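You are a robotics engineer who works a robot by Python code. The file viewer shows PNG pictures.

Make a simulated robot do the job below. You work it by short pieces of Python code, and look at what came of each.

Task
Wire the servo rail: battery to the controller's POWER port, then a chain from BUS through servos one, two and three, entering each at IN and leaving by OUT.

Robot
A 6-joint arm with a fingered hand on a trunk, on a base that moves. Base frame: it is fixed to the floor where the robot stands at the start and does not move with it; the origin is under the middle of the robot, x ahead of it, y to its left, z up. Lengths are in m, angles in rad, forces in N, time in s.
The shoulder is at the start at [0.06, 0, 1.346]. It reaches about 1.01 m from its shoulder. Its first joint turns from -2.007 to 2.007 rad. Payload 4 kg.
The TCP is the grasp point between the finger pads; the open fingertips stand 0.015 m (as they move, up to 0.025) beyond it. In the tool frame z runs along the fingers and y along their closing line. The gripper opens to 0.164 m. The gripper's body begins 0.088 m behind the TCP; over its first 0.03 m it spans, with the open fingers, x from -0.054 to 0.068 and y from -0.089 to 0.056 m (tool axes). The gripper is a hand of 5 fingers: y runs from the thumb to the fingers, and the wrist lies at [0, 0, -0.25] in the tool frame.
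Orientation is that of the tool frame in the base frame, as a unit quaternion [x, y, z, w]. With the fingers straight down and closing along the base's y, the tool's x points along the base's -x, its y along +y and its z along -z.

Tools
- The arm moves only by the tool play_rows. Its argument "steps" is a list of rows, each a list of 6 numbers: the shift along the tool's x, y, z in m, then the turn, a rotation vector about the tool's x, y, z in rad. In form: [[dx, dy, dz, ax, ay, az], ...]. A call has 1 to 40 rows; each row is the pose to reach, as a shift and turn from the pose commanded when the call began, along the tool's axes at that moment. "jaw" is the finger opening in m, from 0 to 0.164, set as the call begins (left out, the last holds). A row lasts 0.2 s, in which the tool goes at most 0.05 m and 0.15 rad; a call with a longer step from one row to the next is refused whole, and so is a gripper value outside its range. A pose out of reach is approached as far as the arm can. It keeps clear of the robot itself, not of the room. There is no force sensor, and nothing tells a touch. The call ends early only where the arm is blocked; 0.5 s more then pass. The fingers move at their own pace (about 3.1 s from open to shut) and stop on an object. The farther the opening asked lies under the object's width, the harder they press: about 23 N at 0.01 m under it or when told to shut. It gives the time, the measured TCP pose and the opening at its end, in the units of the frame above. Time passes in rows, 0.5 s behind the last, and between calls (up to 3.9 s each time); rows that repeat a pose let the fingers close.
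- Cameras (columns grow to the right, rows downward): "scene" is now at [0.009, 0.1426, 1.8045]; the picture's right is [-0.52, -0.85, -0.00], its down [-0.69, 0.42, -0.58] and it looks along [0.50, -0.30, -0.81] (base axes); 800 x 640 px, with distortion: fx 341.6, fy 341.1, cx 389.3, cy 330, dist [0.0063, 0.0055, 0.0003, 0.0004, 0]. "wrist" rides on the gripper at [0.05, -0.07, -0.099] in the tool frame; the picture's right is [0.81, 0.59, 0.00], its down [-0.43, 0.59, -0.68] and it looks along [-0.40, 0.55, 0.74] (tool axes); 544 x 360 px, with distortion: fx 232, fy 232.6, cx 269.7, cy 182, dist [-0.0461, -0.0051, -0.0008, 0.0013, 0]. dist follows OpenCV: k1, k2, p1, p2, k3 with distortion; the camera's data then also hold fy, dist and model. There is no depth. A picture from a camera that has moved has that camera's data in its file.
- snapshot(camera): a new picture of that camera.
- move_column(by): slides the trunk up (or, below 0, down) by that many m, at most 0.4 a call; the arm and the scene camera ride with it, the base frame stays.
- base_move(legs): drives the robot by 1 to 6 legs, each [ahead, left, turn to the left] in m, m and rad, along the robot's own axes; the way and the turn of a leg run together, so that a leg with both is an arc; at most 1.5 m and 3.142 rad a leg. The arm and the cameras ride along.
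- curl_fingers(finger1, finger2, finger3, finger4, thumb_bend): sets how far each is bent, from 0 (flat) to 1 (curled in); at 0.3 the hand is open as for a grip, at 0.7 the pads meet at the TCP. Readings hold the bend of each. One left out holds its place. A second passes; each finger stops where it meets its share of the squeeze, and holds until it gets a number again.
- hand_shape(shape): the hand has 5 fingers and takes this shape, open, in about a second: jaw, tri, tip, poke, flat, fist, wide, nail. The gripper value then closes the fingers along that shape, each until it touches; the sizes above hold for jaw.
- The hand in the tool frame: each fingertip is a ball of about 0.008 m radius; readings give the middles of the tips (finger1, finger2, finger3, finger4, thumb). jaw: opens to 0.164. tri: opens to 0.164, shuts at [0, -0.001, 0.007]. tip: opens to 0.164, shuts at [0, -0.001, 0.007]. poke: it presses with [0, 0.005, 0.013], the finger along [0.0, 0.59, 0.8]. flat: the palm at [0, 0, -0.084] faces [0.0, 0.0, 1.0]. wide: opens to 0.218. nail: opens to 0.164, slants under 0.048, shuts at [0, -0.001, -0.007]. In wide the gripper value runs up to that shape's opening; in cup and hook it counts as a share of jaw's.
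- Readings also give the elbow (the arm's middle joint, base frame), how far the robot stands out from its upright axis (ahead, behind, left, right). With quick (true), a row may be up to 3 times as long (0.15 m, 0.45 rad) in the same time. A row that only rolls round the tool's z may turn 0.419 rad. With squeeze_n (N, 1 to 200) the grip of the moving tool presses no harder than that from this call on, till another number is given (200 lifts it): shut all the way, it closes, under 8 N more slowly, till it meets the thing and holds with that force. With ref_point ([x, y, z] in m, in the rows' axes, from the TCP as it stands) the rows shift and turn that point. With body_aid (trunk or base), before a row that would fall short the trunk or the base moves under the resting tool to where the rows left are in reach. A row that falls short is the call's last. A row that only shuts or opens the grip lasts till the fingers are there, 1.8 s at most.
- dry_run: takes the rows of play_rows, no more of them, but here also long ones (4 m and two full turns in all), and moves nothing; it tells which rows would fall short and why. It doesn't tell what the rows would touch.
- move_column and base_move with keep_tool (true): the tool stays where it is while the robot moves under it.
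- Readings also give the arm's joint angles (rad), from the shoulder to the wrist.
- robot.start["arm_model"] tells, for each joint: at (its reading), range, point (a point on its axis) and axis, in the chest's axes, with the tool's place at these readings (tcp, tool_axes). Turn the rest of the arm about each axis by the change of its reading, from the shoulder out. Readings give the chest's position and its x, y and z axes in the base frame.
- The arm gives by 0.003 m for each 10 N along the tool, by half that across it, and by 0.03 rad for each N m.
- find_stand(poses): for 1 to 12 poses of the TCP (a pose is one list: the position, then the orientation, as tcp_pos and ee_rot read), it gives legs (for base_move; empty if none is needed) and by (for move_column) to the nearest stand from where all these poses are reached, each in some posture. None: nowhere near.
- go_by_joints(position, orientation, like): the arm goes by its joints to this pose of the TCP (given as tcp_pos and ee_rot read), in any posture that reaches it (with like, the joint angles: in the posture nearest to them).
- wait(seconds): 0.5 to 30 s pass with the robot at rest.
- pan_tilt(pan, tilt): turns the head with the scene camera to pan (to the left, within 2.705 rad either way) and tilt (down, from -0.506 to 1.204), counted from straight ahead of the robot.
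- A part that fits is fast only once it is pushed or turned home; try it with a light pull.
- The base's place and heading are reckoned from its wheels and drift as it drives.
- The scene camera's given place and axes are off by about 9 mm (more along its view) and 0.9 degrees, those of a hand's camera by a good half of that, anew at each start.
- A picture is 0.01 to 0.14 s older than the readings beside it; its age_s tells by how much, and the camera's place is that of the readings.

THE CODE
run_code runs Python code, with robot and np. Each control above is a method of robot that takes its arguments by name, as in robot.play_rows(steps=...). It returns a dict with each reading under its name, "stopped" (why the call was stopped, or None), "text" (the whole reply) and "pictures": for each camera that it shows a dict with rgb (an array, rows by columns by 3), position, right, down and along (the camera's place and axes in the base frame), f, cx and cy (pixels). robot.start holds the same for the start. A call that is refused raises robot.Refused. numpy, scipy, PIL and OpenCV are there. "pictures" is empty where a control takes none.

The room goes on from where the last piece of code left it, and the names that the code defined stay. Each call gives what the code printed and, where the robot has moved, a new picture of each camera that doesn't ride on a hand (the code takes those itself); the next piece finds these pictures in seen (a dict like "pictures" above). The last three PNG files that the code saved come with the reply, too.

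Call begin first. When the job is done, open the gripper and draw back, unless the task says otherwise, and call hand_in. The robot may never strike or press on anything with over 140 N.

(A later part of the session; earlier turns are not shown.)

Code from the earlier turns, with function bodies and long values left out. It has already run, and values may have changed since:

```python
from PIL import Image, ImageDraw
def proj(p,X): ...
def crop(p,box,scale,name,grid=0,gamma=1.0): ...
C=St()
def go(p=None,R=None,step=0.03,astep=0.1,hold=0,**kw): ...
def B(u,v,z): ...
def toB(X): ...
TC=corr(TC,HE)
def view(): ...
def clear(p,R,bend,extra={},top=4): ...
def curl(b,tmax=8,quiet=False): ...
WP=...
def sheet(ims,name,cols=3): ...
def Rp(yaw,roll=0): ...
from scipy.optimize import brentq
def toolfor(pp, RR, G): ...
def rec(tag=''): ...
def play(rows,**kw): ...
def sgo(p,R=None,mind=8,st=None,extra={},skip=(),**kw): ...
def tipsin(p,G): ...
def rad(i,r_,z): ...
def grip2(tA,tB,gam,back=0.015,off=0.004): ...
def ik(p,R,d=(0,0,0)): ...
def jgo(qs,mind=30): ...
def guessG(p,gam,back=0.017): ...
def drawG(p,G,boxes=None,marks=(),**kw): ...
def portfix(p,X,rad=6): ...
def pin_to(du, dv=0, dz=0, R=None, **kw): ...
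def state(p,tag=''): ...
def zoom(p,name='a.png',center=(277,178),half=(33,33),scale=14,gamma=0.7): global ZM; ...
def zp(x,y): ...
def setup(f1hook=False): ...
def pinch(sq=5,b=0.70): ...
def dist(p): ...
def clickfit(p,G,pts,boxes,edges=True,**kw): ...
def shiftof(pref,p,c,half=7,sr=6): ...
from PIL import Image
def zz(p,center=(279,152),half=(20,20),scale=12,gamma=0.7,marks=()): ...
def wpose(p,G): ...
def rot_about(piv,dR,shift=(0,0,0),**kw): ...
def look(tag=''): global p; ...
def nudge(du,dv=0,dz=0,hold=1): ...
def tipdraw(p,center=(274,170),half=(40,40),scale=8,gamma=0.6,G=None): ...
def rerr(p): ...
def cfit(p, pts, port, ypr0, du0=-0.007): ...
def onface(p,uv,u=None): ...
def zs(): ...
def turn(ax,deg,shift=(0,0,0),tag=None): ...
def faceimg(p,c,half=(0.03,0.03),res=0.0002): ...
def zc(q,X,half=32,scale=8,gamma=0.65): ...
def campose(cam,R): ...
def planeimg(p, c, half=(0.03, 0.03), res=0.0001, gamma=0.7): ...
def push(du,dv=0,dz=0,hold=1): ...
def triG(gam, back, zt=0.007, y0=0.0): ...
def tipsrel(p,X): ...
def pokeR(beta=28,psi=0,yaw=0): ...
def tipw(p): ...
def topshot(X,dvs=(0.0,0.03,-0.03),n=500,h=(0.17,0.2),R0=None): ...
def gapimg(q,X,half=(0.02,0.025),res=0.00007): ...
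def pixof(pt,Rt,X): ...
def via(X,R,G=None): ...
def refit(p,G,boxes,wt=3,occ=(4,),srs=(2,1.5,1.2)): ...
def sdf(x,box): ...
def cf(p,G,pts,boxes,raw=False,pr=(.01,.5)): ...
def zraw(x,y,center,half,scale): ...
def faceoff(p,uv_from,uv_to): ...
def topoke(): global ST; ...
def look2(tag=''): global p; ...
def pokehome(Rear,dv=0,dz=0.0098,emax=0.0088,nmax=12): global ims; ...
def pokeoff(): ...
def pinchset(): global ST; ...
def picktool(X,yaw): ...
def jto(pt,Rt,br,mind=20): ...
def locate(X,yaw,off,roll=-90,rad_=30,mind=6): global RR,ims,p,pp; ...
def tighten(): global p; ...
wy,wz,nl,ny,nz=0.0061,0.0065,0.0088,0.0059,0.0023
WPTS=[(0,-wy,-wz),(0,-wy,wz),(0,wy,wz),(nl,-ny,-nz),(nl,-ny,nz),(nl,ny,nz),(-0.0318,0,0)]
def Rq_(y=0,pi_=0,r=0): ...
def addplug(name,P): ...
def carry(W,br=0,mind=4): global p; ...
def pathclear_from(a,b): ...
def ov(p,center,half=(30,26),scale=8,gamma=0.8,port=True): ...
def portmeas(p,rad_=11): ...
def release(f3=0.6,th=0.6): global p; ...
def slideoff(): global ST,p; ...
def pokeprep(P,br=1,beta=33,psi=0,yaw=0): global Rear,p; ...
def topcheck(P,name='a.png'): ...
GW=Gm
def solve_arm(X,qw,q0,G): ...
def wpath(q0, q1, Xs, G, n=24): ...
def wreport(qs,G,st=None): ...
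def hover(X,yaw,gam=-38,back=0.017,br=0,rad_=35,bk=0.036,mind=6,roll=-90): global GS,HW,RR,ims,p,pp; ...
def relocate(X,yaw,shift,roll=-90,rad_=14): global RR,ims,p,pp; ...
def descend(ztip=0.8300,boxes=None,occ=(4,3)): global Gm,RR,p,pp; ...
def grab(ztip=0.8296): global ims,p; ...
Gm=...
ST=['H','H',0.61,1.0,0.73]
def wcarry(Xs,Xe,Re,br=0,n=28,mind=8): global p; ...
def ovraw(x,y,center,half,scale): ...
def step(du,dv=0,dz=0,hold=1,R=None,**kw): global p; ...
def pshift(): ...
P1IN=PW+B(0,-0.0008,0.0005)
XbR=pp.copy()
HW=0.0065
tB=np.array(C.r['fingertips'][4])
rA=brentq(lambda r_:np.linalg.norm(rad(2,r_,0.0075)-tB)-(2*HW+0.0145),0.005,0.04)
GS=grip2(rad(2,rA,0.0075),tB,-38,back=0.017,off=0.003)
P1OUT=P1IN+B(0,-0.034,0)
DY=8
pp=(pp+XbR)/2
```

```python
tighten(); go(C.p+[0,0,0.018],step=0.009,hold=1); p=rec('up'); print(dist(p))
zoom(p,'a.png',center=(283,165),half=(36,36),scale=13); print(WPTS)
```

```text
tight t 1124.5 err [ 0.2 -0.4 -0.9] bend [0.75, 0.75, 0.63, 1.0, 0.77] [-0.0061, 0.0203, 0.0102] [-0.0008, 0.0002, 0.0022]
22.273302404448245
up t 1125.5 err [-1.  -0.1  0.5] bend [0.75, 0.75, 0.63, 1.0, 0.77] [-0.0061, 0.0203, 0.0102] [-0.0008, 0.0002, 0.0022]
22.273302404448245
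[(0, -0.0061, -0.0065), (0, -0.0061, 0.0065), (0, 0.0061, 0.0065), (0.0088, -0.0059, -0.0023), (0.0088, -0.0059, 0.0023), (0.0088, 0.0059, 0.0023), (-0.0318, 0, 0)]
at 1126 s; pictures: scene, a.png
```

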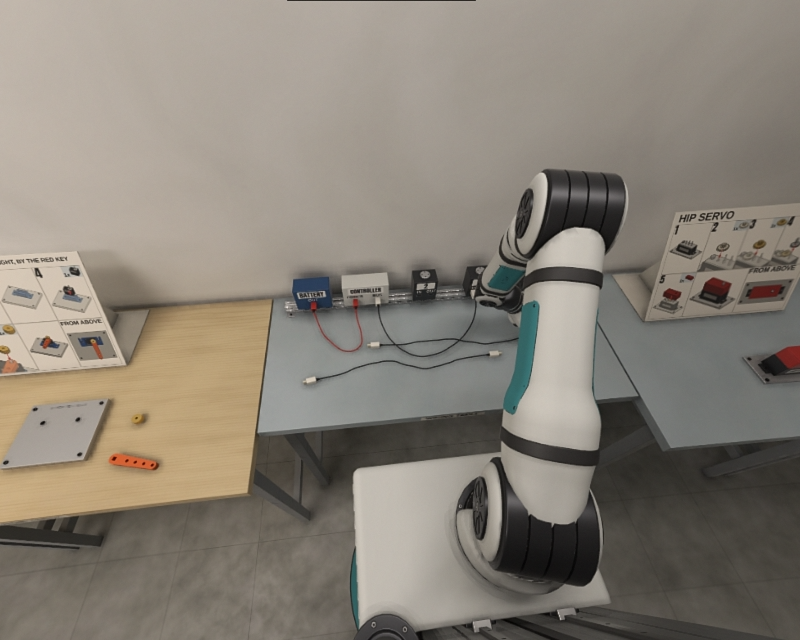

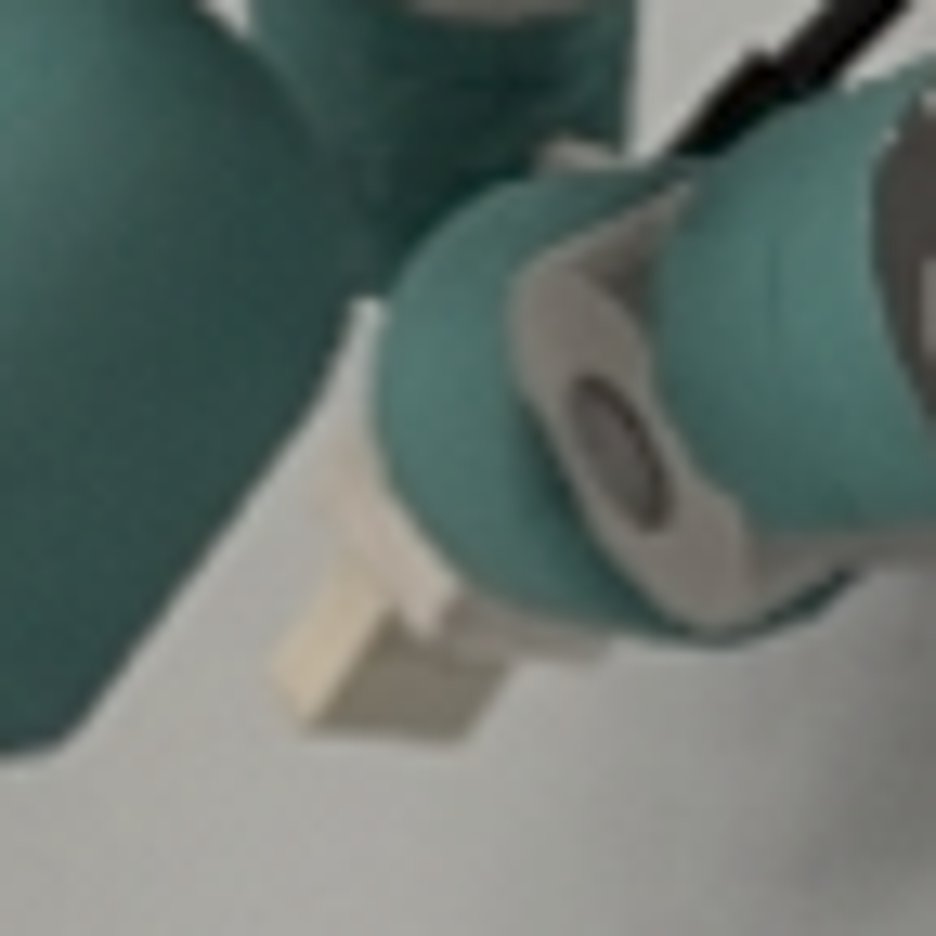

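```python
G_aR=Gm if False else None
cl=[(305,490),(418,642),(603,662),(266,672),(305,730),(462,743),(788,76)]
Gm=cf(p,GW,list(zip(WPTS,cl))+[((-0.0238,-0.0061,-0.0065),(560,136))],WP)
print(Gm[0]*1e3,Gm[1].round(2))
ST=['H','H',0.63,1.0,0.73]
for R_ in (Rq_(0,5,-2),Rq_(0,3,0),Rq_(-2,0,0),Rq_(0,0,0)):
    t=toolfor(P1OUT+B(-0.003,0,0),R_,Gm); print(ik(*t)[0].round(2),clear(*t,ST))
Image.fromarray(drawG(p,Gm,WP,scale=8,half=(45,40))).save('a.png')
```

```text
res [-0.3  0.3 -1.3 -0.4  0.6 -0.6  0.2  0.2 -0.1  0.2 -0.1 -0.1  0.  -0.3  0.7  1.8] sdf [np.float64(6.4), np.float64(6.4)] sd [0.2 0.3 0.5] [1.6 1.2 1.7]
  tip [ 8.8  6.2 31.3] ypr [ -69.6   -0.7 -108.1] [[-17.0, -4.8, -12.9], [-18.6, -12.3, 8.0]]
[ 2.6686  6.5162 24.7552] [[ 0.69 -0.73  0.04]
 [-0.03 -0.09 -1.  ]
 [ 0.73  0.68 -0.08]]
[0.73 1.15 0.   1.54 1.57 1.38 0.44] [(1.7, 'finger2.0', 'bench'), (12.7, 'thumb_bend.2', 's1'), (13.8, 'finger1.0', 's3'), (15.2, 'finger3.0', 'bench')]
[0.74 1.19 0.   1.52 1.59 1.43 0.43] [(-2.1, 'finger2.0', 'bench'), (11.9, 'finger3.0', 'bench'), (12.9, 'finger1.0', 's3'), (13.1, 'thumb_bend.2', 's1')]
[0.74 1.2  0.   1.55 1.65 1.45 0.36] [(-3.5, 'finger2.0', 'bench'), (8.2, 'finger3.0', 'bench'), (11.2, 'palm', 'bench'), (14.1, 'thumb_bend.2', 's1')]
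[0.74 1.21 0.   1.51 1.61 1.46 0.38] [(-3.5, 'finger2.0', 'bench'), (8.2, 'finger3.0', 'bench'), (11.2, 'palm', 'bench'), (13.6, 'finger1.0', 's3')]
at 1126 s; pictures: a.png
```

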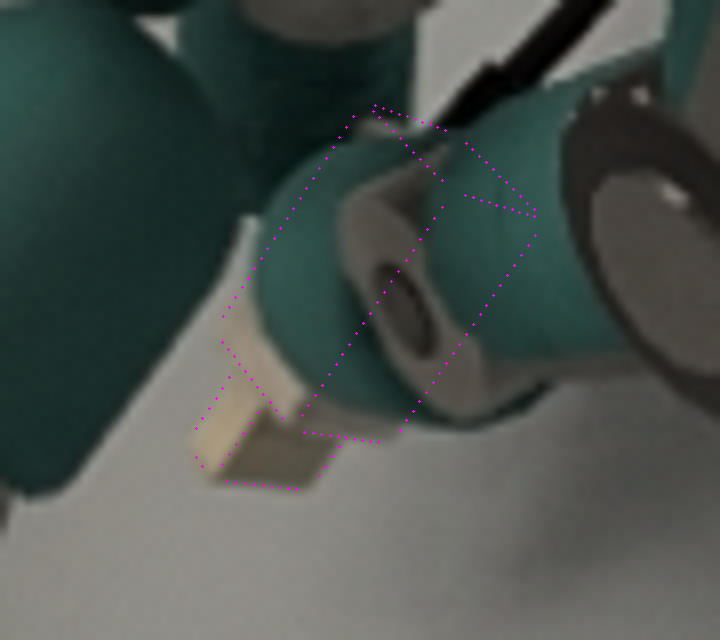

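```python
def ballov(p,G,center=(283,165),half=(40,40),scale=11):
    im=crop(p,(center[0]-half[0],center[1]-half[1],center[0]+half[0],center[1]+half[1]),scale,None,gamma=0.6); d=ImageDraw.Draw(im)
    tr=lambda uv:(np.array(uv)-np.array(center)+np.array(half)+.5)*scale
    for t,c in ((p['tips'][4],(255,255,0)),(p['tips'][2],(0,255,255))):
        uv=tr(proj(TC,t)); r=232*0.008/np.linalg.norm(t-TC['position'])*scale
        d.ellipse([uv[0]-r,uv[1]-r,uv[0]+r,uv[1]+r],outline=c); d.ellipse([uv[0]-2,uv[1]-2,uv[0]+2,uv[1]+2],fill=c)
    for lo,hi in WP:
        c8=[np.array([(lo,hi)[i][0],(lo,hi)[j][1],(lo,hi)[k][2]]) for i in (0,1) for j in (0,1) for k in (0,1)]
        for a_ in range(8):
            for b_ in range(a_):
                if (np.abs(c8[a_]-c8[b_])>1e-9).sum()==1: d.line([tuple(tr(proj(TC,G[0]+G[1]@c8[a_]))),tuple(tr(proj(TC,G[0]+G[1]@c8[b_])))],fill=(255,0,255))
    return im.rotate(180)
ballov(p,Gm).save('a.png')
print(tipsin(p,GW))
```

```text
[[-21.6, -3.9, -12.9], [-21.8, -10.9, 8.2]]
at 1126 s; pictures: a.png
```

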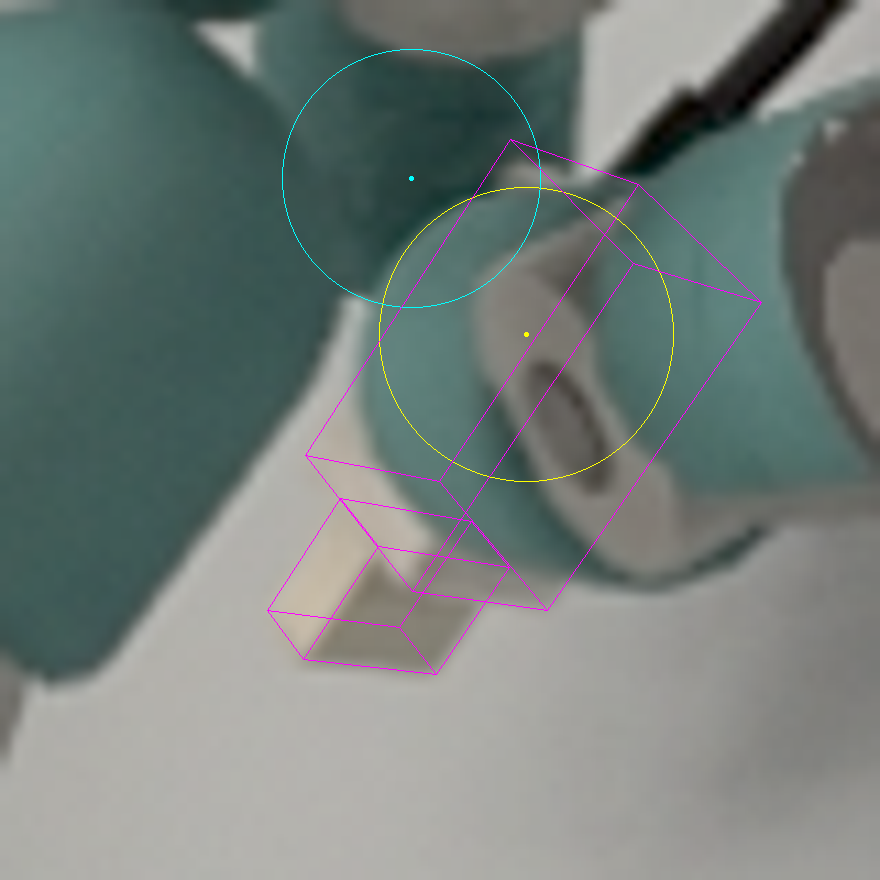

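```python
def lowest(G):
    c8=np.array([[(lo,hi)[i][0],(lo,hi)[j][1],(lo,hi)[k][2]] for lo,hi in WP for i in (0,1) for j in (0,1) for k in (0,1)])
    return (C.p+C.R.apply(G[0]+c8@G[1].T))[:,2].min()
dz=0.8205+0.0005-lowest(Gm); print(dz, clear(C.p+[0,0,dz],C.R,ST))
if clear(C.p+[0,0,dz],C.R,ST)[0][0]>0.5:
    go(C.p+[0,0,dz],step=0.008,hold=1); Xn=C.p+C.R.apply(Gm[0]); ims=[]
    release(0.6,0.68); ST=['H','H',0.6,1.0,0.68]; print(C.r['fingertips'])
    go(C.p+[0,0,0.012],step=0.006,hold=1); p=view(); ims.append(ov(p,(282,158),(44,40),5,port=False)); sheet(ims,'a.png',2)
```

```text
-0.02220825078615496 [(5.1, 'finger3.2', 'bench'), (8.3, 'thumb_bend.2', 'bench'), (10.4, 'finger4.0', 'bench'), (31.4, 'palm', 'bench')]
[0.75, 0.75, 0.61, 1.0, 0.69]
[[0.0259, -0.0089, -0.032], [0.0158, 0.0214, -0.032], [-0.0155, 0.0222, 0.0058], [0.0196, 0.0062, -0.0472], [-0.0002, -0.0098, 0.0038]]
at 1130 s; pictures: scene, a.png
```

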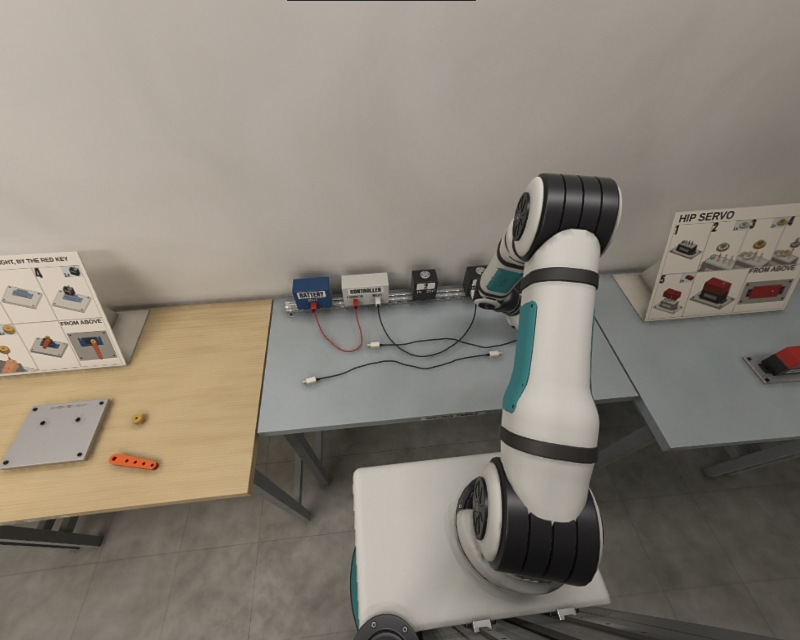

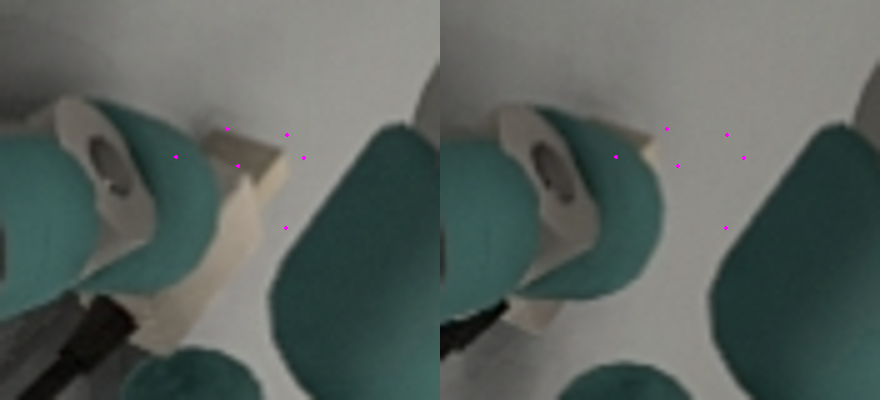

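```python
DR=-4
def picktool(X,yaw):
    c=X+Rp(yaw,-90).apply([-0.017,0,0]); R=Rp(yaw+DY,-90+DR); return toolfor(c+R.apply([0.017,0,0]),R,GS)
go(C.p+[0,0,0.012]); Xn[2]=0.8205+wy
DY=10
try: hover(Xn,-82,back=0.017,br=1)
except AssertionError as e: print('ERR',e)
pt,Rt=picktool(pp,-85); print((pt+Rt.apply(np.array(C.r['fingertips'])[[2,4]]))[:,2], clear(pt,Rt,ST))
```

```text
eps 9.8 rA 0.0193
fit n 105 rms px 0.30 sd [0.1192 0.1838 9.6593]
score 0.75
plug at [ 0.6801 -0.5158  0.8266] yaw,pitch,roll [-80.5   0.  -90. ]
[0.8325 0.8286] [(-3.8, 'thumb_bend.2', 'bench'), (2.5, 'finger3.2', 'bench'), (4.9, 'finger4.0', 'bench'), (23.7, 'palm', 'bench')]
at 1131 s; pictures: scene, w.png, a.png
```

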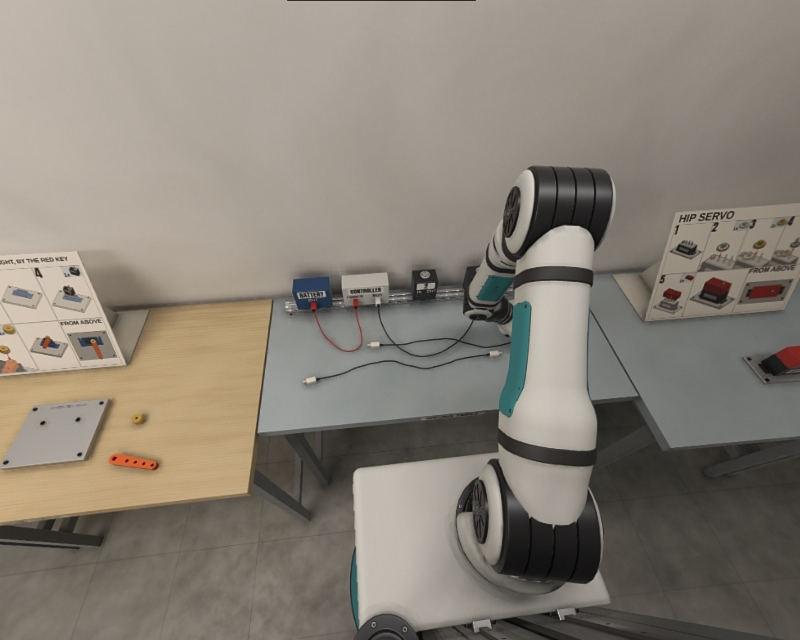

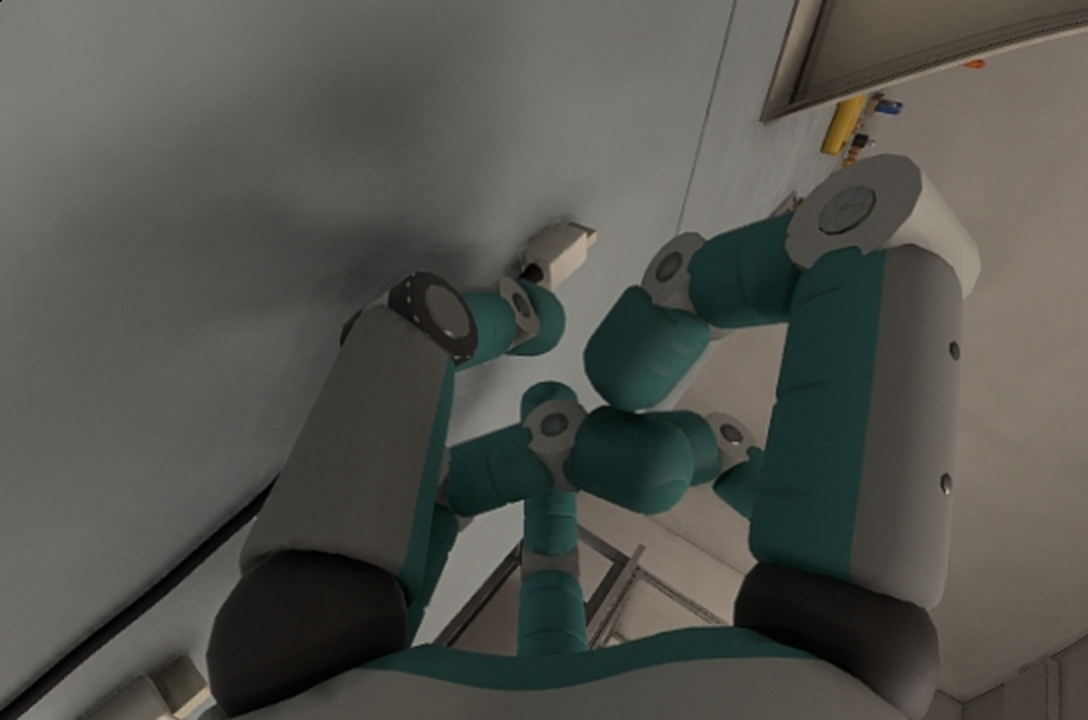

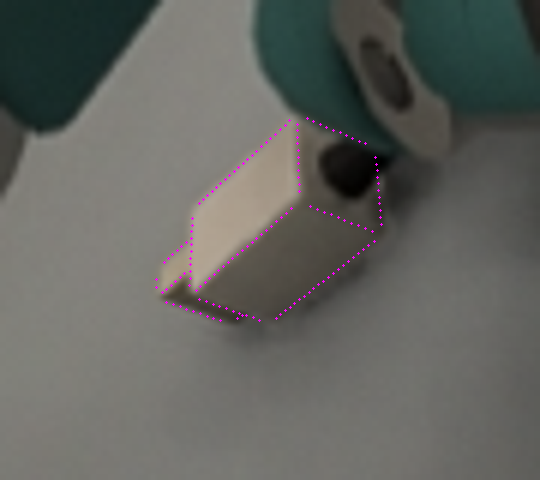

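```python
DR=-1; DY=21
Xn=pp.copy()
curl([None,None,0.58,None,None]); curl([None,None,0.6,None,0.68]); print(C.r['fingertips'])
try: hover(Xn,-80.5,back=0.017,br=1)
except AssertionError as e: print('ERR',e)
pt,Rt=picktool(pp,-80.5); print((pt+Rt.apply(np.array(C.r['fingertips'])[[2,4]]))[:,2], clear(pt,Rt,ST), ik(pt,Rt)[1].round(2))
```

```text
t 1133.1 bend [0.75, 0.75, 0.57, 1.0, 0.68] tips [[0.0257, -0.01, -0.032], [0.0158, 0.0214, -0.032], [-0.0197, 0.028, 0.0061], [0.0196, 0.0062, -0.0472], [0.0, -0.009, 0.0028]]
t 1134.8 bend [0.75, 0.75, 0.6, 1.0, 0.68] tips [[0.0257, -0.01, -0.032], [0.0158, 0.0214, -0.032], [-0.0172, 0.0244, 0.0067], [0.0196, 0.0062, -0.0472], [0.0, -0.009, 0.0028]]
[[0.0257, -0.01, -0.032], [0.0158, 0.0214, -0.032], [-0.0172, 0.0244, 0.0067], [0.0196, 0.0062, -0.0472], [0.0, -0.009, 0.0028]]
eps 9.8 rA 0.0193
fit n 94 rms px 0.19 sd [0.0929 0.2082 8.0791]
score 0.78
plug at [ 0.6798 -0.5156  0.8266] yaw,pitch,roll [-80.   0. -90.]
[0.8303 0.8294] [(-3.0, 'thumb_bend.2', 'bench'), (1.3, 'finger3.2', 'bench'), (5.5, 'finger4.0', 'bench'), (25.4, 'palm', 'bench')] [ 0.33  0.86  0.    2.01  1.15 -0.79  0.68]
at 1136 s; pictures: scene, w.png, a.png
```

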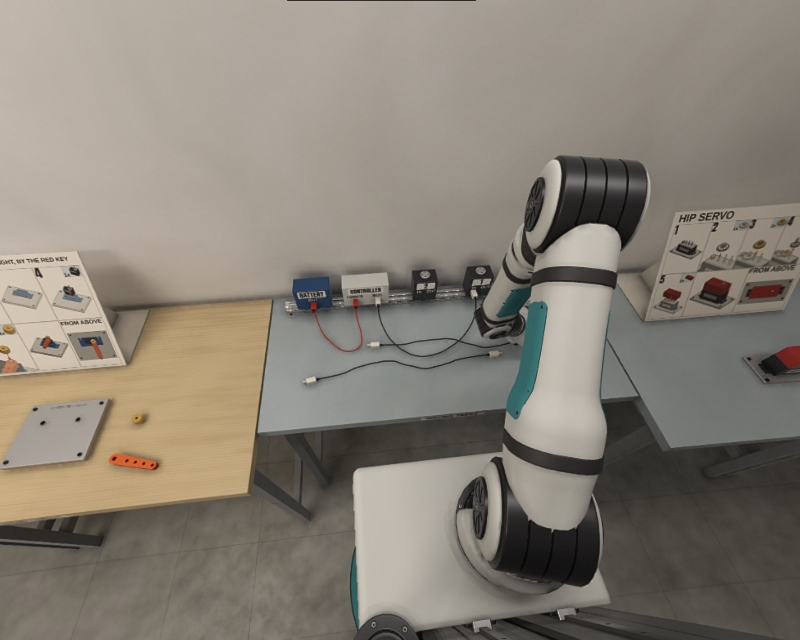

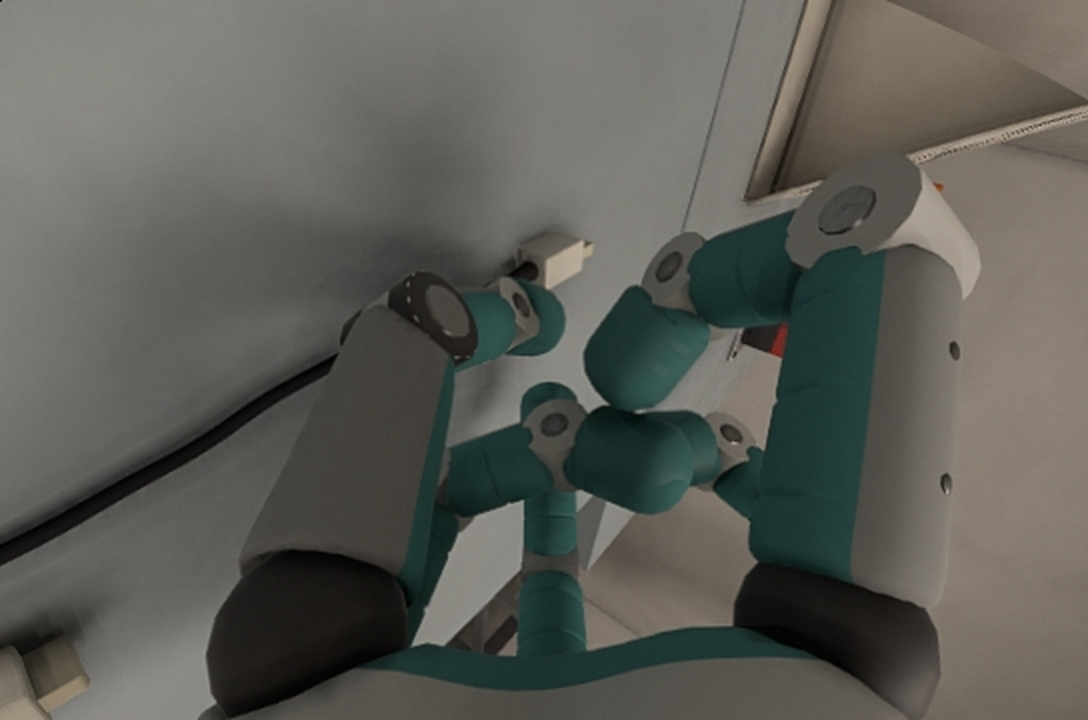

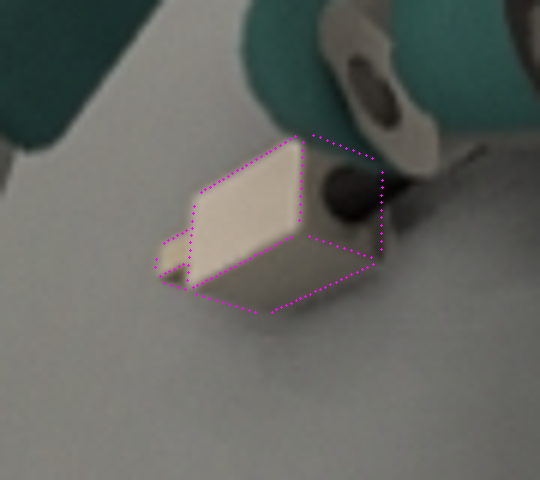

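```python
grab(0.8298); Image.open('a.png').save('b.png')
if 23<dist(p)<29:
    tighten(); go(C.p+[0,0,0.018],step=0.009,hold=1); p=rec('up'); print(dist(p))
    zoom(p,'a.png',center=(283,165),half=(36,36),scale=13)
```

```text
sync [-0.7  1.  -0.3] fits [[0.6818, -0.5156, 0.8266], [0.6807, -0.5132, 0.8266], [0.6793, -0.5153, 0.8266]]
plug at [ 0.6804 -0.5149  0.8266] yaw,pitch,roll [-79.8  -0.  -90. ]
low t 1139.7 err [ 0.5  0.  -0.9] bend [0.75, 0.75, 0.6, 1.0, 0.68] [-0.0172, 0.0244, 0.0067] [0.0, -0.009, 0.0028]
tips z [0.8297 0.8287]
[[-12.0, -3.9, -21.5], [-22.7, -3.0, 14.8]]
close t 1141.3 err [ 0.3 -0.  -1. ] bend [0.75, 0.75, 0.64, 1.0, 0.69] [-0.0126, 0.0157, 0.0066] [0.0, -0.009, 0.0028]
lifted t 1142.2 err [-0.2 -0.4 -0.1] bend [0.75, 0.75, 0.63, 1.0, 0.67] [-0.011, 0.0155, 0.0091] [0.0001, -0.0066, 0.0014]
dist 25.9
tight t 1144.3 err [-0.2 -0.3 -0.1] bend [0.75, 0.75, 0.59, 1.0, 0.78] [-0.0131, 0.023, 0.0123] [-0.0007, 0.0047, -0.0017]
26.165817395984405
up t 1145.4 err [-0.1 -1.  -0.8] bend [0.75, 0.75, 0.59, 1.0, 0.78] [-0.0131, 0.023, 0.0123] [-0.0007, 0.0047, -0.0017]
26.165817395984405
at 1145 s; pictures: scene, b.png, a.png
```

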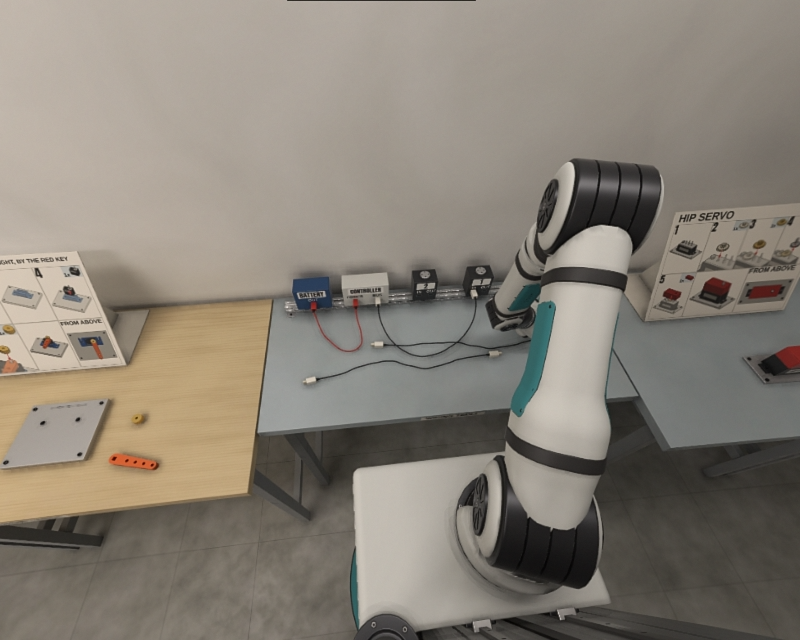

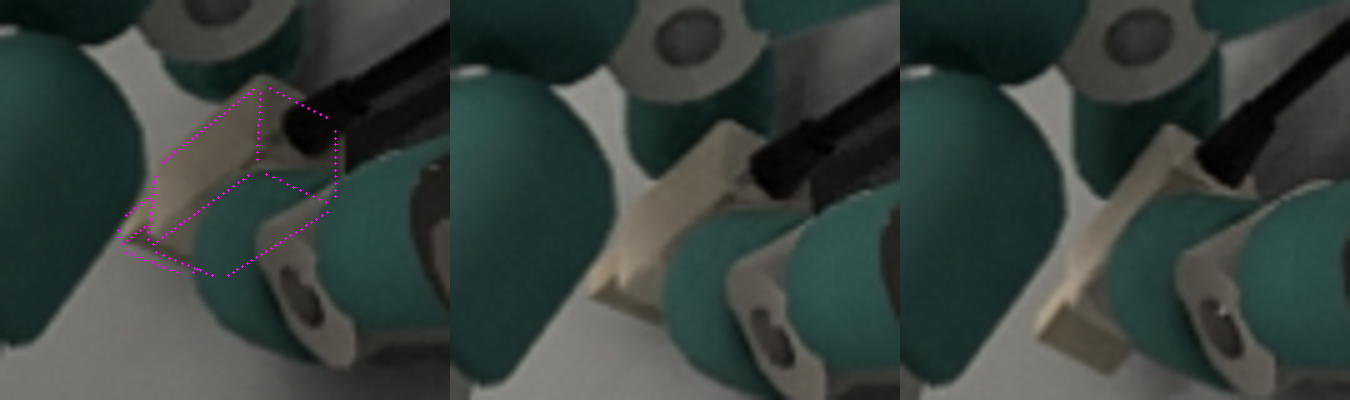

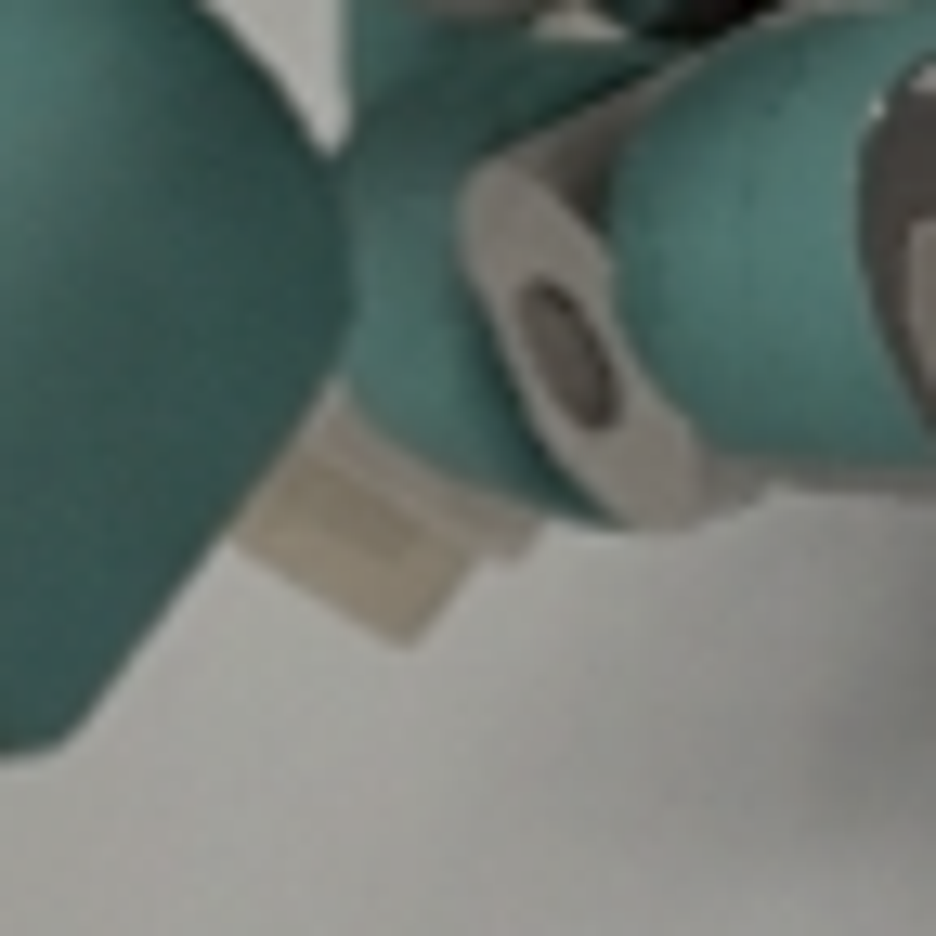

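```python
zoom(p,'a.png',center=(283,178),half=(42,42),scale=11,gamma=0.6)
```

```text
at 1145 s; pictures: a.png
```

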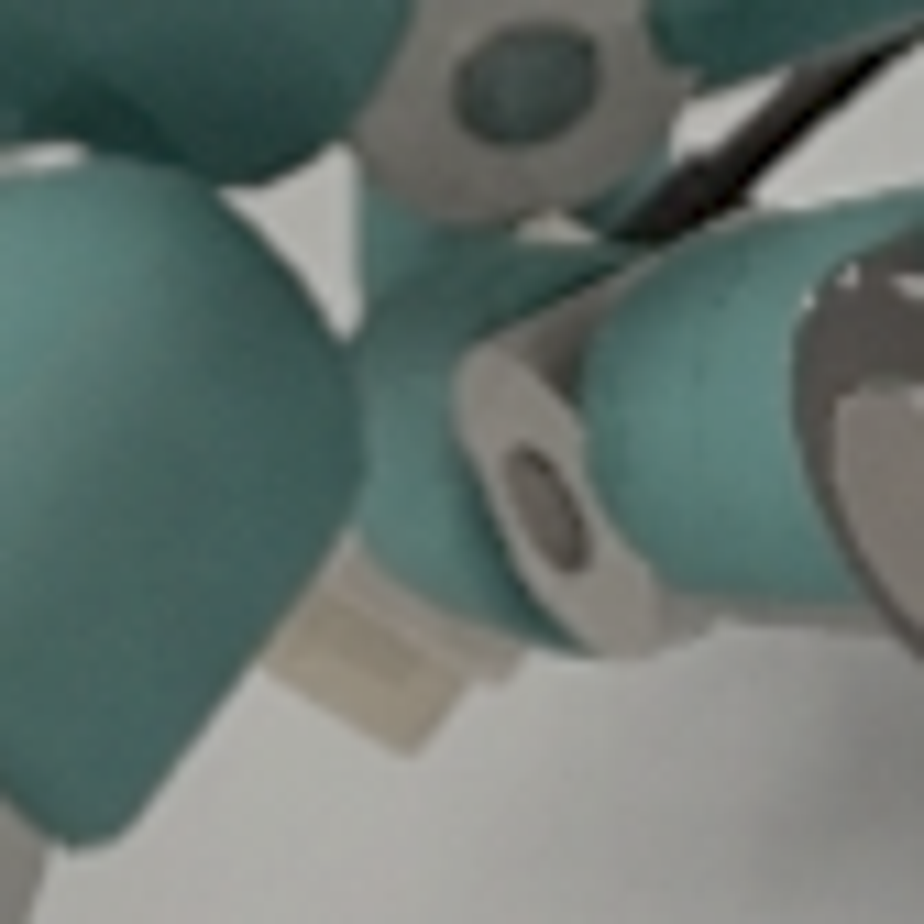

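```python
G0=guessG(p,-40,0.015)
Gm=cf(p,G0,[(WPTS[5],(410,762)),(WPTS[4],(252,664)),(WPTS[2],(501,690)),(WPTS[1],(322,568)),(WPTS[6],(728,172))],WP,pr=(.006,.25))
print(Gm[0]*1e3,Gm[1].round(2))
ST=['H','H',0.6,1.0,0.75]
for R_ in (Rq_(0,5,-2),Rq_(0,3,0),Rq_(-2,0,0),Rq_(0,0,0)):
    t=toolfor(P1OUT+B(-0.003,0,0),R_,Gm); print(ik(*t)[0].round(2),clear(*t,ST))
ballov(p,Gm,center=(283,178),half=(42,42),scale=11).save('a.png')
```

```text
res [-0.1 -0.3  0.1  0.2  0.4  0.4 -0.2 -0.4 -0.   0.1] sdf [np.float64(6.6), np.float64(6.6)] sd [0.3 0.4 0.4] [2.6 1.7 2.2]
  tip [ 8.6 10.5 24.7] ypr [-48.   -3.6 -71.6] [[-15.3, -4.5, -13.1], [-15.9, -4.9, 13.1]]
[ 2.0868 10.5118 18.492 ] [[ 0.72 -0.49  0.48]
 [-0.   -0.7  -0.71]
 [ 0.69  0.51 -0.51]]
[0.62 0.86 0.   1.76 1.46 0.9  0.09] [(2.4, 'finger1.2', 's1'), (9.0, 'thumb_bend.2', 's1'), (19.5, 'finger3.2', 's1'), (21.1, 'thumb_bend.2', 'p_1in')]
[0.63 0.88 0.   1.75 1.49 0.94 0.05] [(3.4, 'finger1.2', 's1'), (9.5, 'thumb_bend.2', 's1'), (19.1, 'finger3.2', 's1'), (21.5, 'thumb_bend.2', 'p_1in')]
[ 0.64  0.89  0.    1.79  1.6   0.95 -0.05] [(5.0, 'finger1.1', 's1'), (10.4, 'thumb_bend.2', 's1'), (18.7, 'finger3.2', 's1'), (20.8, 'thumb_bend.2', 'p_1in')]
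[ 0.64  0.9   0.    1.77  1.55  0.97 -0.03] [(4.6, 'finger1.2', 's1'), (10.4, 'thumb_bend.2', 's1'), (18.5, 'finger3.2', 's1'), (21.3, 'thumb_bend.2', 'p_1in')]
at 1145 s; pictures: a.png
```

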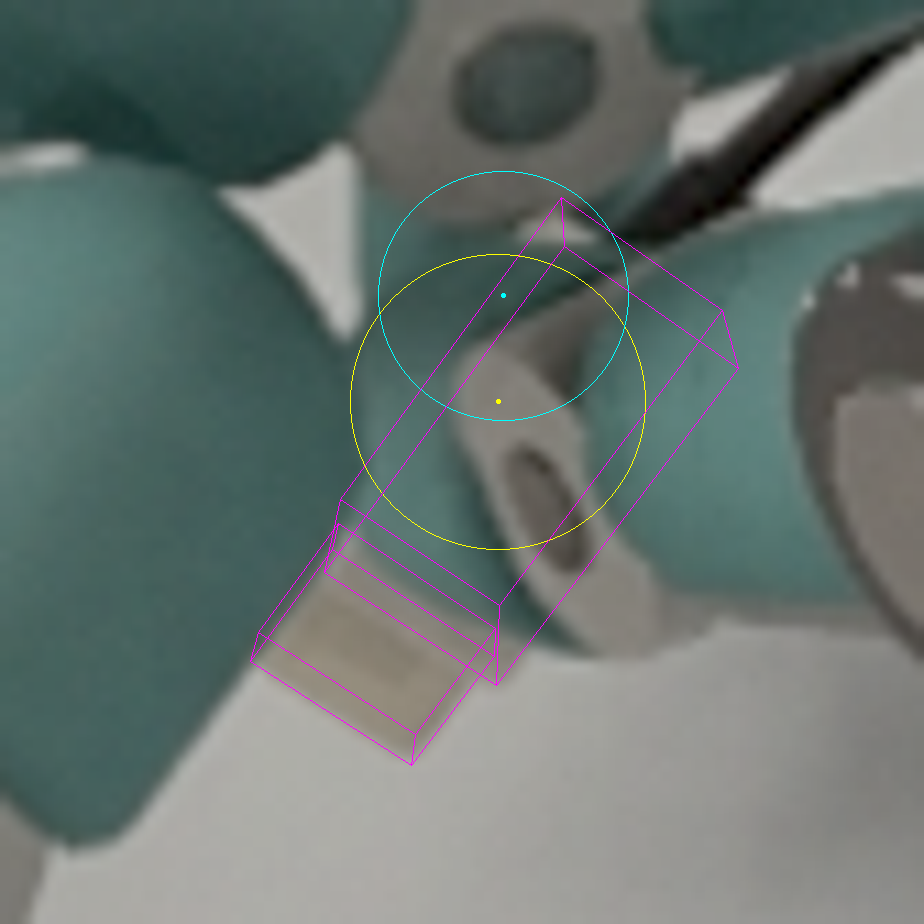

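```python
G_bR=Gm; pref=p
RI=Rq_(-2,0,0)
go(C.p+[0,0,0.02],step=0.01)
wcarry([B(0.69,-0.46,0.895)],P1OUT+B(-0.06,-0.01,0.02),RI)
p=view(); print(p['tips'][[2,4]], dist(p)); Image.fromarray(p['rgb']).resize((1088,720),Image.LANCZOS).save('w.png')
```

```text
margins [1.23 0.8  0.44 1.31 0.42 2.44] clear (42.5, 'finger3.1', 'bench')
[[-47.0, -1.0, -70.0], [-44.0, 6.0, -61.0], [-39.0, 12.0, -52.0], [-32.0, 14.0, -41.0], [-24.0, 15.0, -30.0], [-15.0, 12.0, -18.0], [-7.0, 6.0, -7.0]]
STOPPED/SHORT None [-0.0629 -0.0915  0.0002] [-0.6139  0.5176 -0.4297]
026]]
joint angles: [0.539, 0.499, 0.0, 2.126, 1.489, -0.007, 0.145]
elbow: [0.3541, -0.3053, 1.4587]
out of reach, approached as far as the arm can: row 13 (row 13: the arm can't take that pose from this posture; short by 0.004 m and 0.052 rad)
joints allow a turn about the tool's z of: [4.189, -4.363]
trunk travel left (down, up): [-0.691, 0.299]
robot x, y, heading: [0.134, -0.1813, -0.088]
stands out: [0.6, 0.333, 0.317, 0.363]
chest position: [0.1308, -0.1778, 1.1671]
chest axes: [[0.9959, -0.0905, -0.0012], [0.0905, 0.9959, 0.0001], [0.0012, -0.0002, 1.0]]
head pan, tilt: [-0.099, 0.948]
Traceback (most recent call last):
  File "code232", line 4, in <module>
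    wcarry([B(0.69,-0.46,0.895)],P1OUT+B(-0.06,-0.01,0.02),RI)
    ~~~~~~^^^^^^^^^^^^^^^^^^^^^^^^^^^^^^^^^^^^^^^^^^^^^^^^^^^^
  File "code200", line 7, in wcarry
    rows=[fkw(q) for q in qs]; play(rows_to(rows,0.03,0.12)+[rows[-1]]); print(C.r['joint angles'],q1.round(2)); p=fsync()
                               ~~~~^^^^^^^^^^^^^^^^^^^^^^^^^^^^^^^^^^^^
  File "code51", line 9, in play
    C.r=robot.wait(seconds=0.6); sync(); raise RuntimeError('move fell short')
                                         ^^^^^^^^^^^^^^^^^^^^^^^^^^^^^^^^^^^^^
RuntimeError: move fell short
at 1150 s; pictures: scene
```

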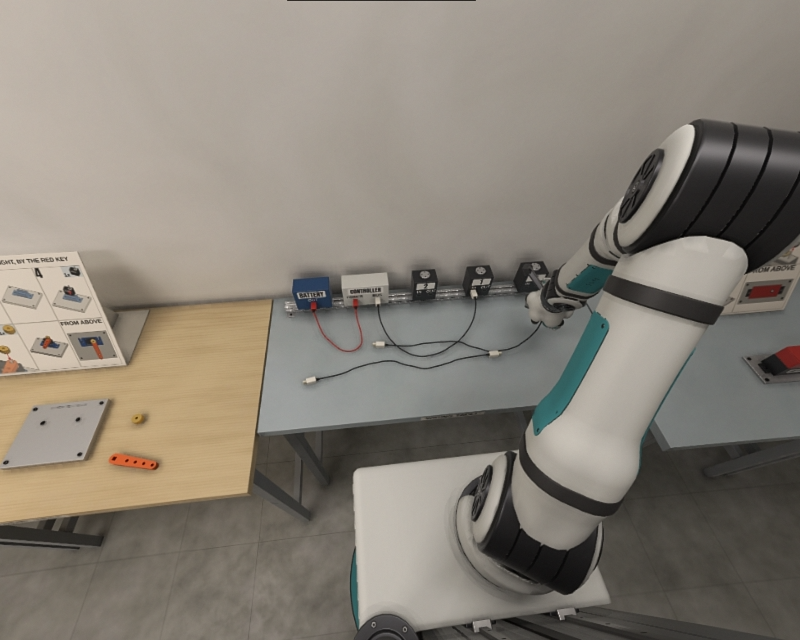

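```python
p=view(); print(p['tips'][[2,4]], dist(p), toB(C.p+C.R.apply(Gm[0])))
wcarry([],P1OUT+B(-0.06,-0.01,0.02),RI,n=16)
p=view(); print(p['tips'][[2,4]], dist(p)); Image.fromarray(p['rgb']).resize((1088,720),Image.LANCZOS).save('w.png')
```

```text
[[-0.0131  0.023   0.0123]
 [-0.0002  0.0044 -0.0026]] 27.099446488812276 [ 0.6894 -0.4675  0.892 ]
margins [1.23 0.81 0.44 1.31 0.42 2.87] clear (42.5, 'finger3.1', 'bench')
[[-32.0, 14.0, -41.0], [-23.0, 14.0, -30.0], [-14.0, 11.0, -18.0], [-7.0, 6.0, -8.0]]
[0.721, 0.778, 0.0, 1.944, 1.552, 0.986, -0.106] [ 0.72  0.79  0.    1.94  1.55  0.99 -0.11]
[[-0.0141  0.0218  0.0118]
 [ 0.0002  0.0064 -0.0035]] 25.994999519138293
at 1153 s; pictures: scene, w.png
```

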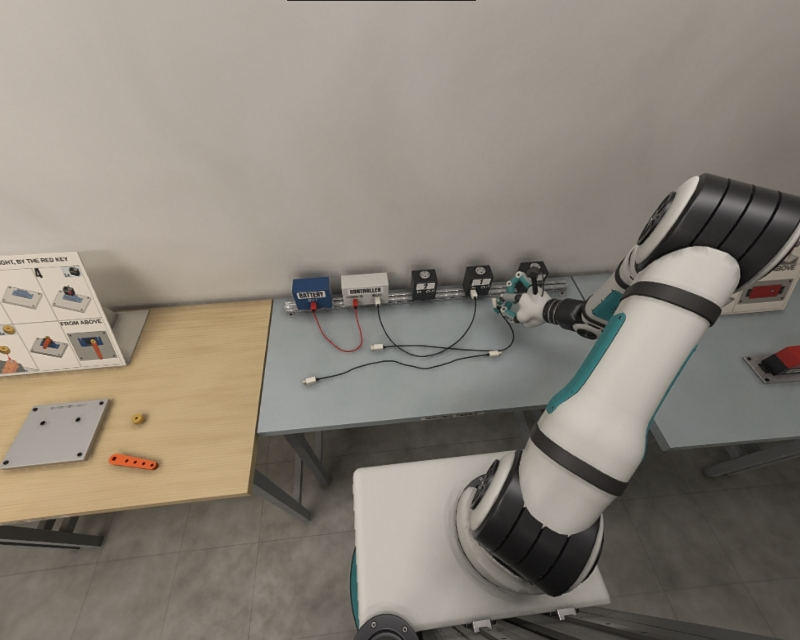

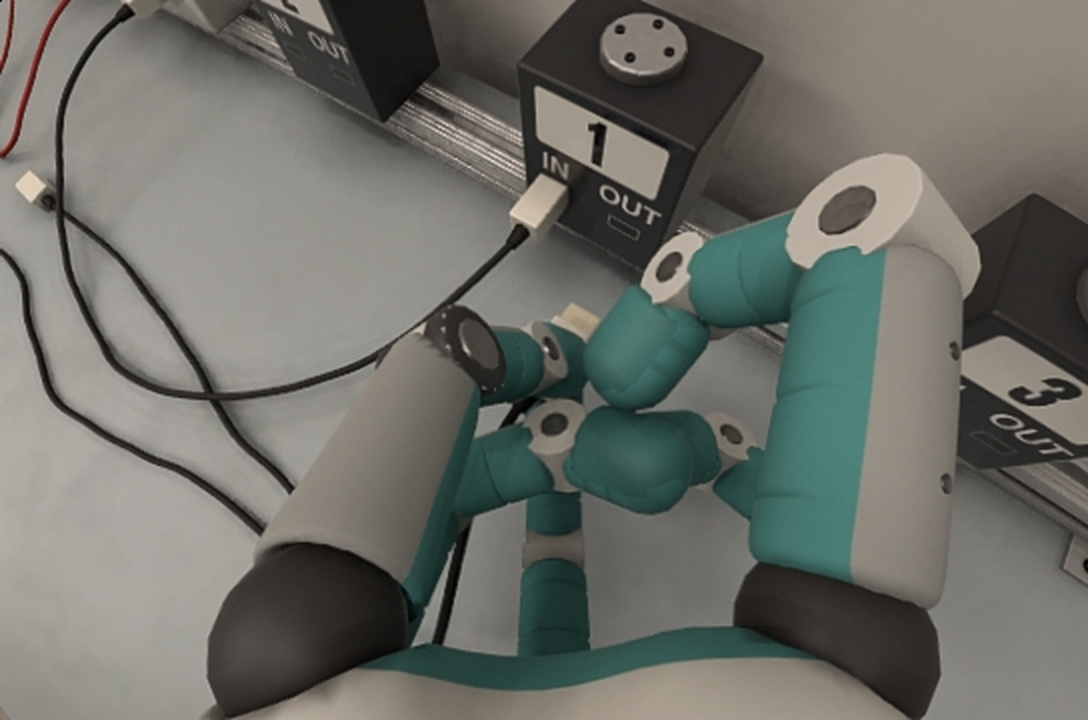

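```python
zoom(p,'a.png',center=(283,178),half=(42,42),scale=11,gamma=0.8)
PW=P1OUT.copy(); Image.fromarray(ov(p,(312,113),(24,20),16,gamma=0.6)).save('b.png')
```

```text
at 1153 s; pictures: a.png, b.png
```

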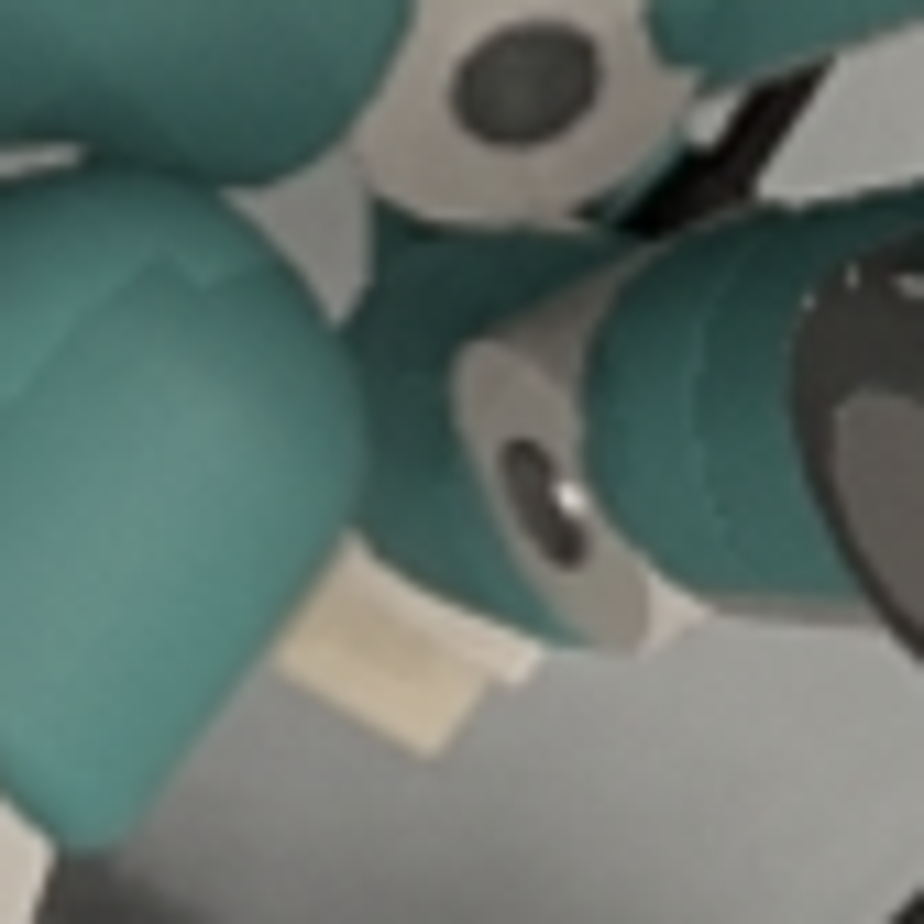

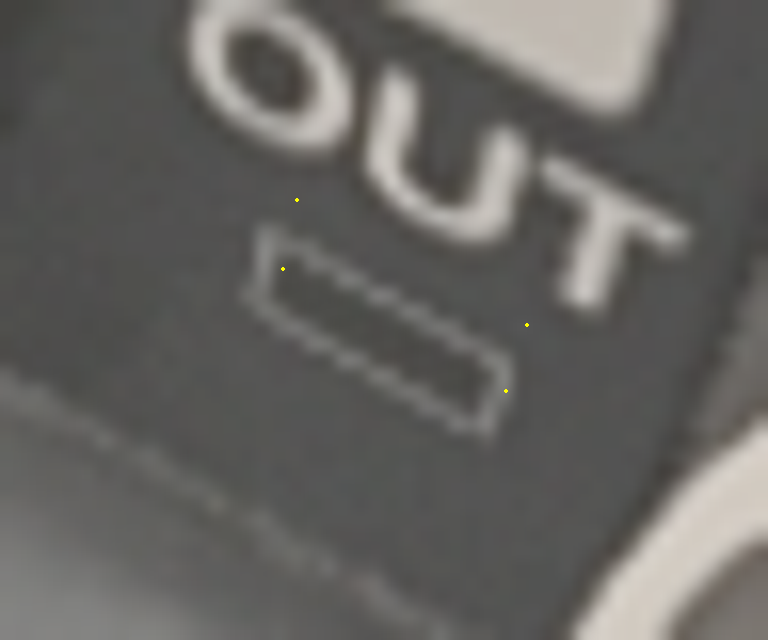

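```python
Gm=cf(p,Gm,[(WPTS[5],(432,763)),(WPTS[4],(270,661)),(WPTS[2],(521,689)),(WPTS[1],(341,566)),(WPTS[6],(735,165))],WP,pr=(.006,.25))
print(Gm[0]*1e3,Gm[1].round(2))
uv=ovraw(378,331,(312,113),(24,20),16); 
for u_ in (0.8145,0.813,0.8115): print(toB(onface(p,uv,u_)))
PW=onface(p,uv,0.813); V1=[(p,uv)]
t=toolfor(PW+B(-0.003,0,0),RI,Gm); print(ik(*t)[0].round(2),clear(*t,ST))
pin_to(-0.02,0,0.0015,step=0.012,hold=2); p=view(); print(toB((p['pt']+p['pm'])/2-C.p)*1e3,p['tips'][[2,4]])
CEN=tuple(np.round(proj(TC,Gm[0]+Gm[1]@[0.0088,0,0])).astype(int)+[2,-4]); print(CEN)
Image.fromarray(ov(p,CEN,(26,26),16,gamma=0.6)).save('b.png')
```

```text
res [-0.1 -0.  -0.  -0.1  0.5  0.5  0.  -0.6 -0.3  0.2] sdf [np.float64(6.4), np.float64(6.5)] sd [0.3 0.4 0.5] [2.3 1.6 2.2]
  tip [ 7.6  9.7 24.6] ypr [-0.7  0.9  0.4] [[-15.4, -3.9, -12.9], [-16.1, -7.8, 12.8]]
[ 1.2276  9.791  18.1954] [[ 0.71 -0.5   0.5 ]
 [-0.01 -0.71 -0.71]
 [ 0.71  0.5  -0.5 ]]
[ 0.8145 -0.3446  0.8672]
[ 0.813  -0.3451  0.8696]
[ 0.8115 -0.3456  0.8719]
[ 0.63  0.89  0.    1.81  1.65  0.95 -0.1 ] [(4.7, 'finger1.1', 's1'), (11.4, 'thumb_bend.2', 's1'), (19.3, 'finger3.2', 's1'), (20.0, 'thumb_bend.2', 'p_1in')]
[-0.2397  0.7856 -0.8111] [[-0.0141  0.0218  0.0118]
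 [ 0.0002  0.0064 -0.0035]]
(np.int64(294), np.int64(152))
at 1155 s; pictures: scene, b.png
```

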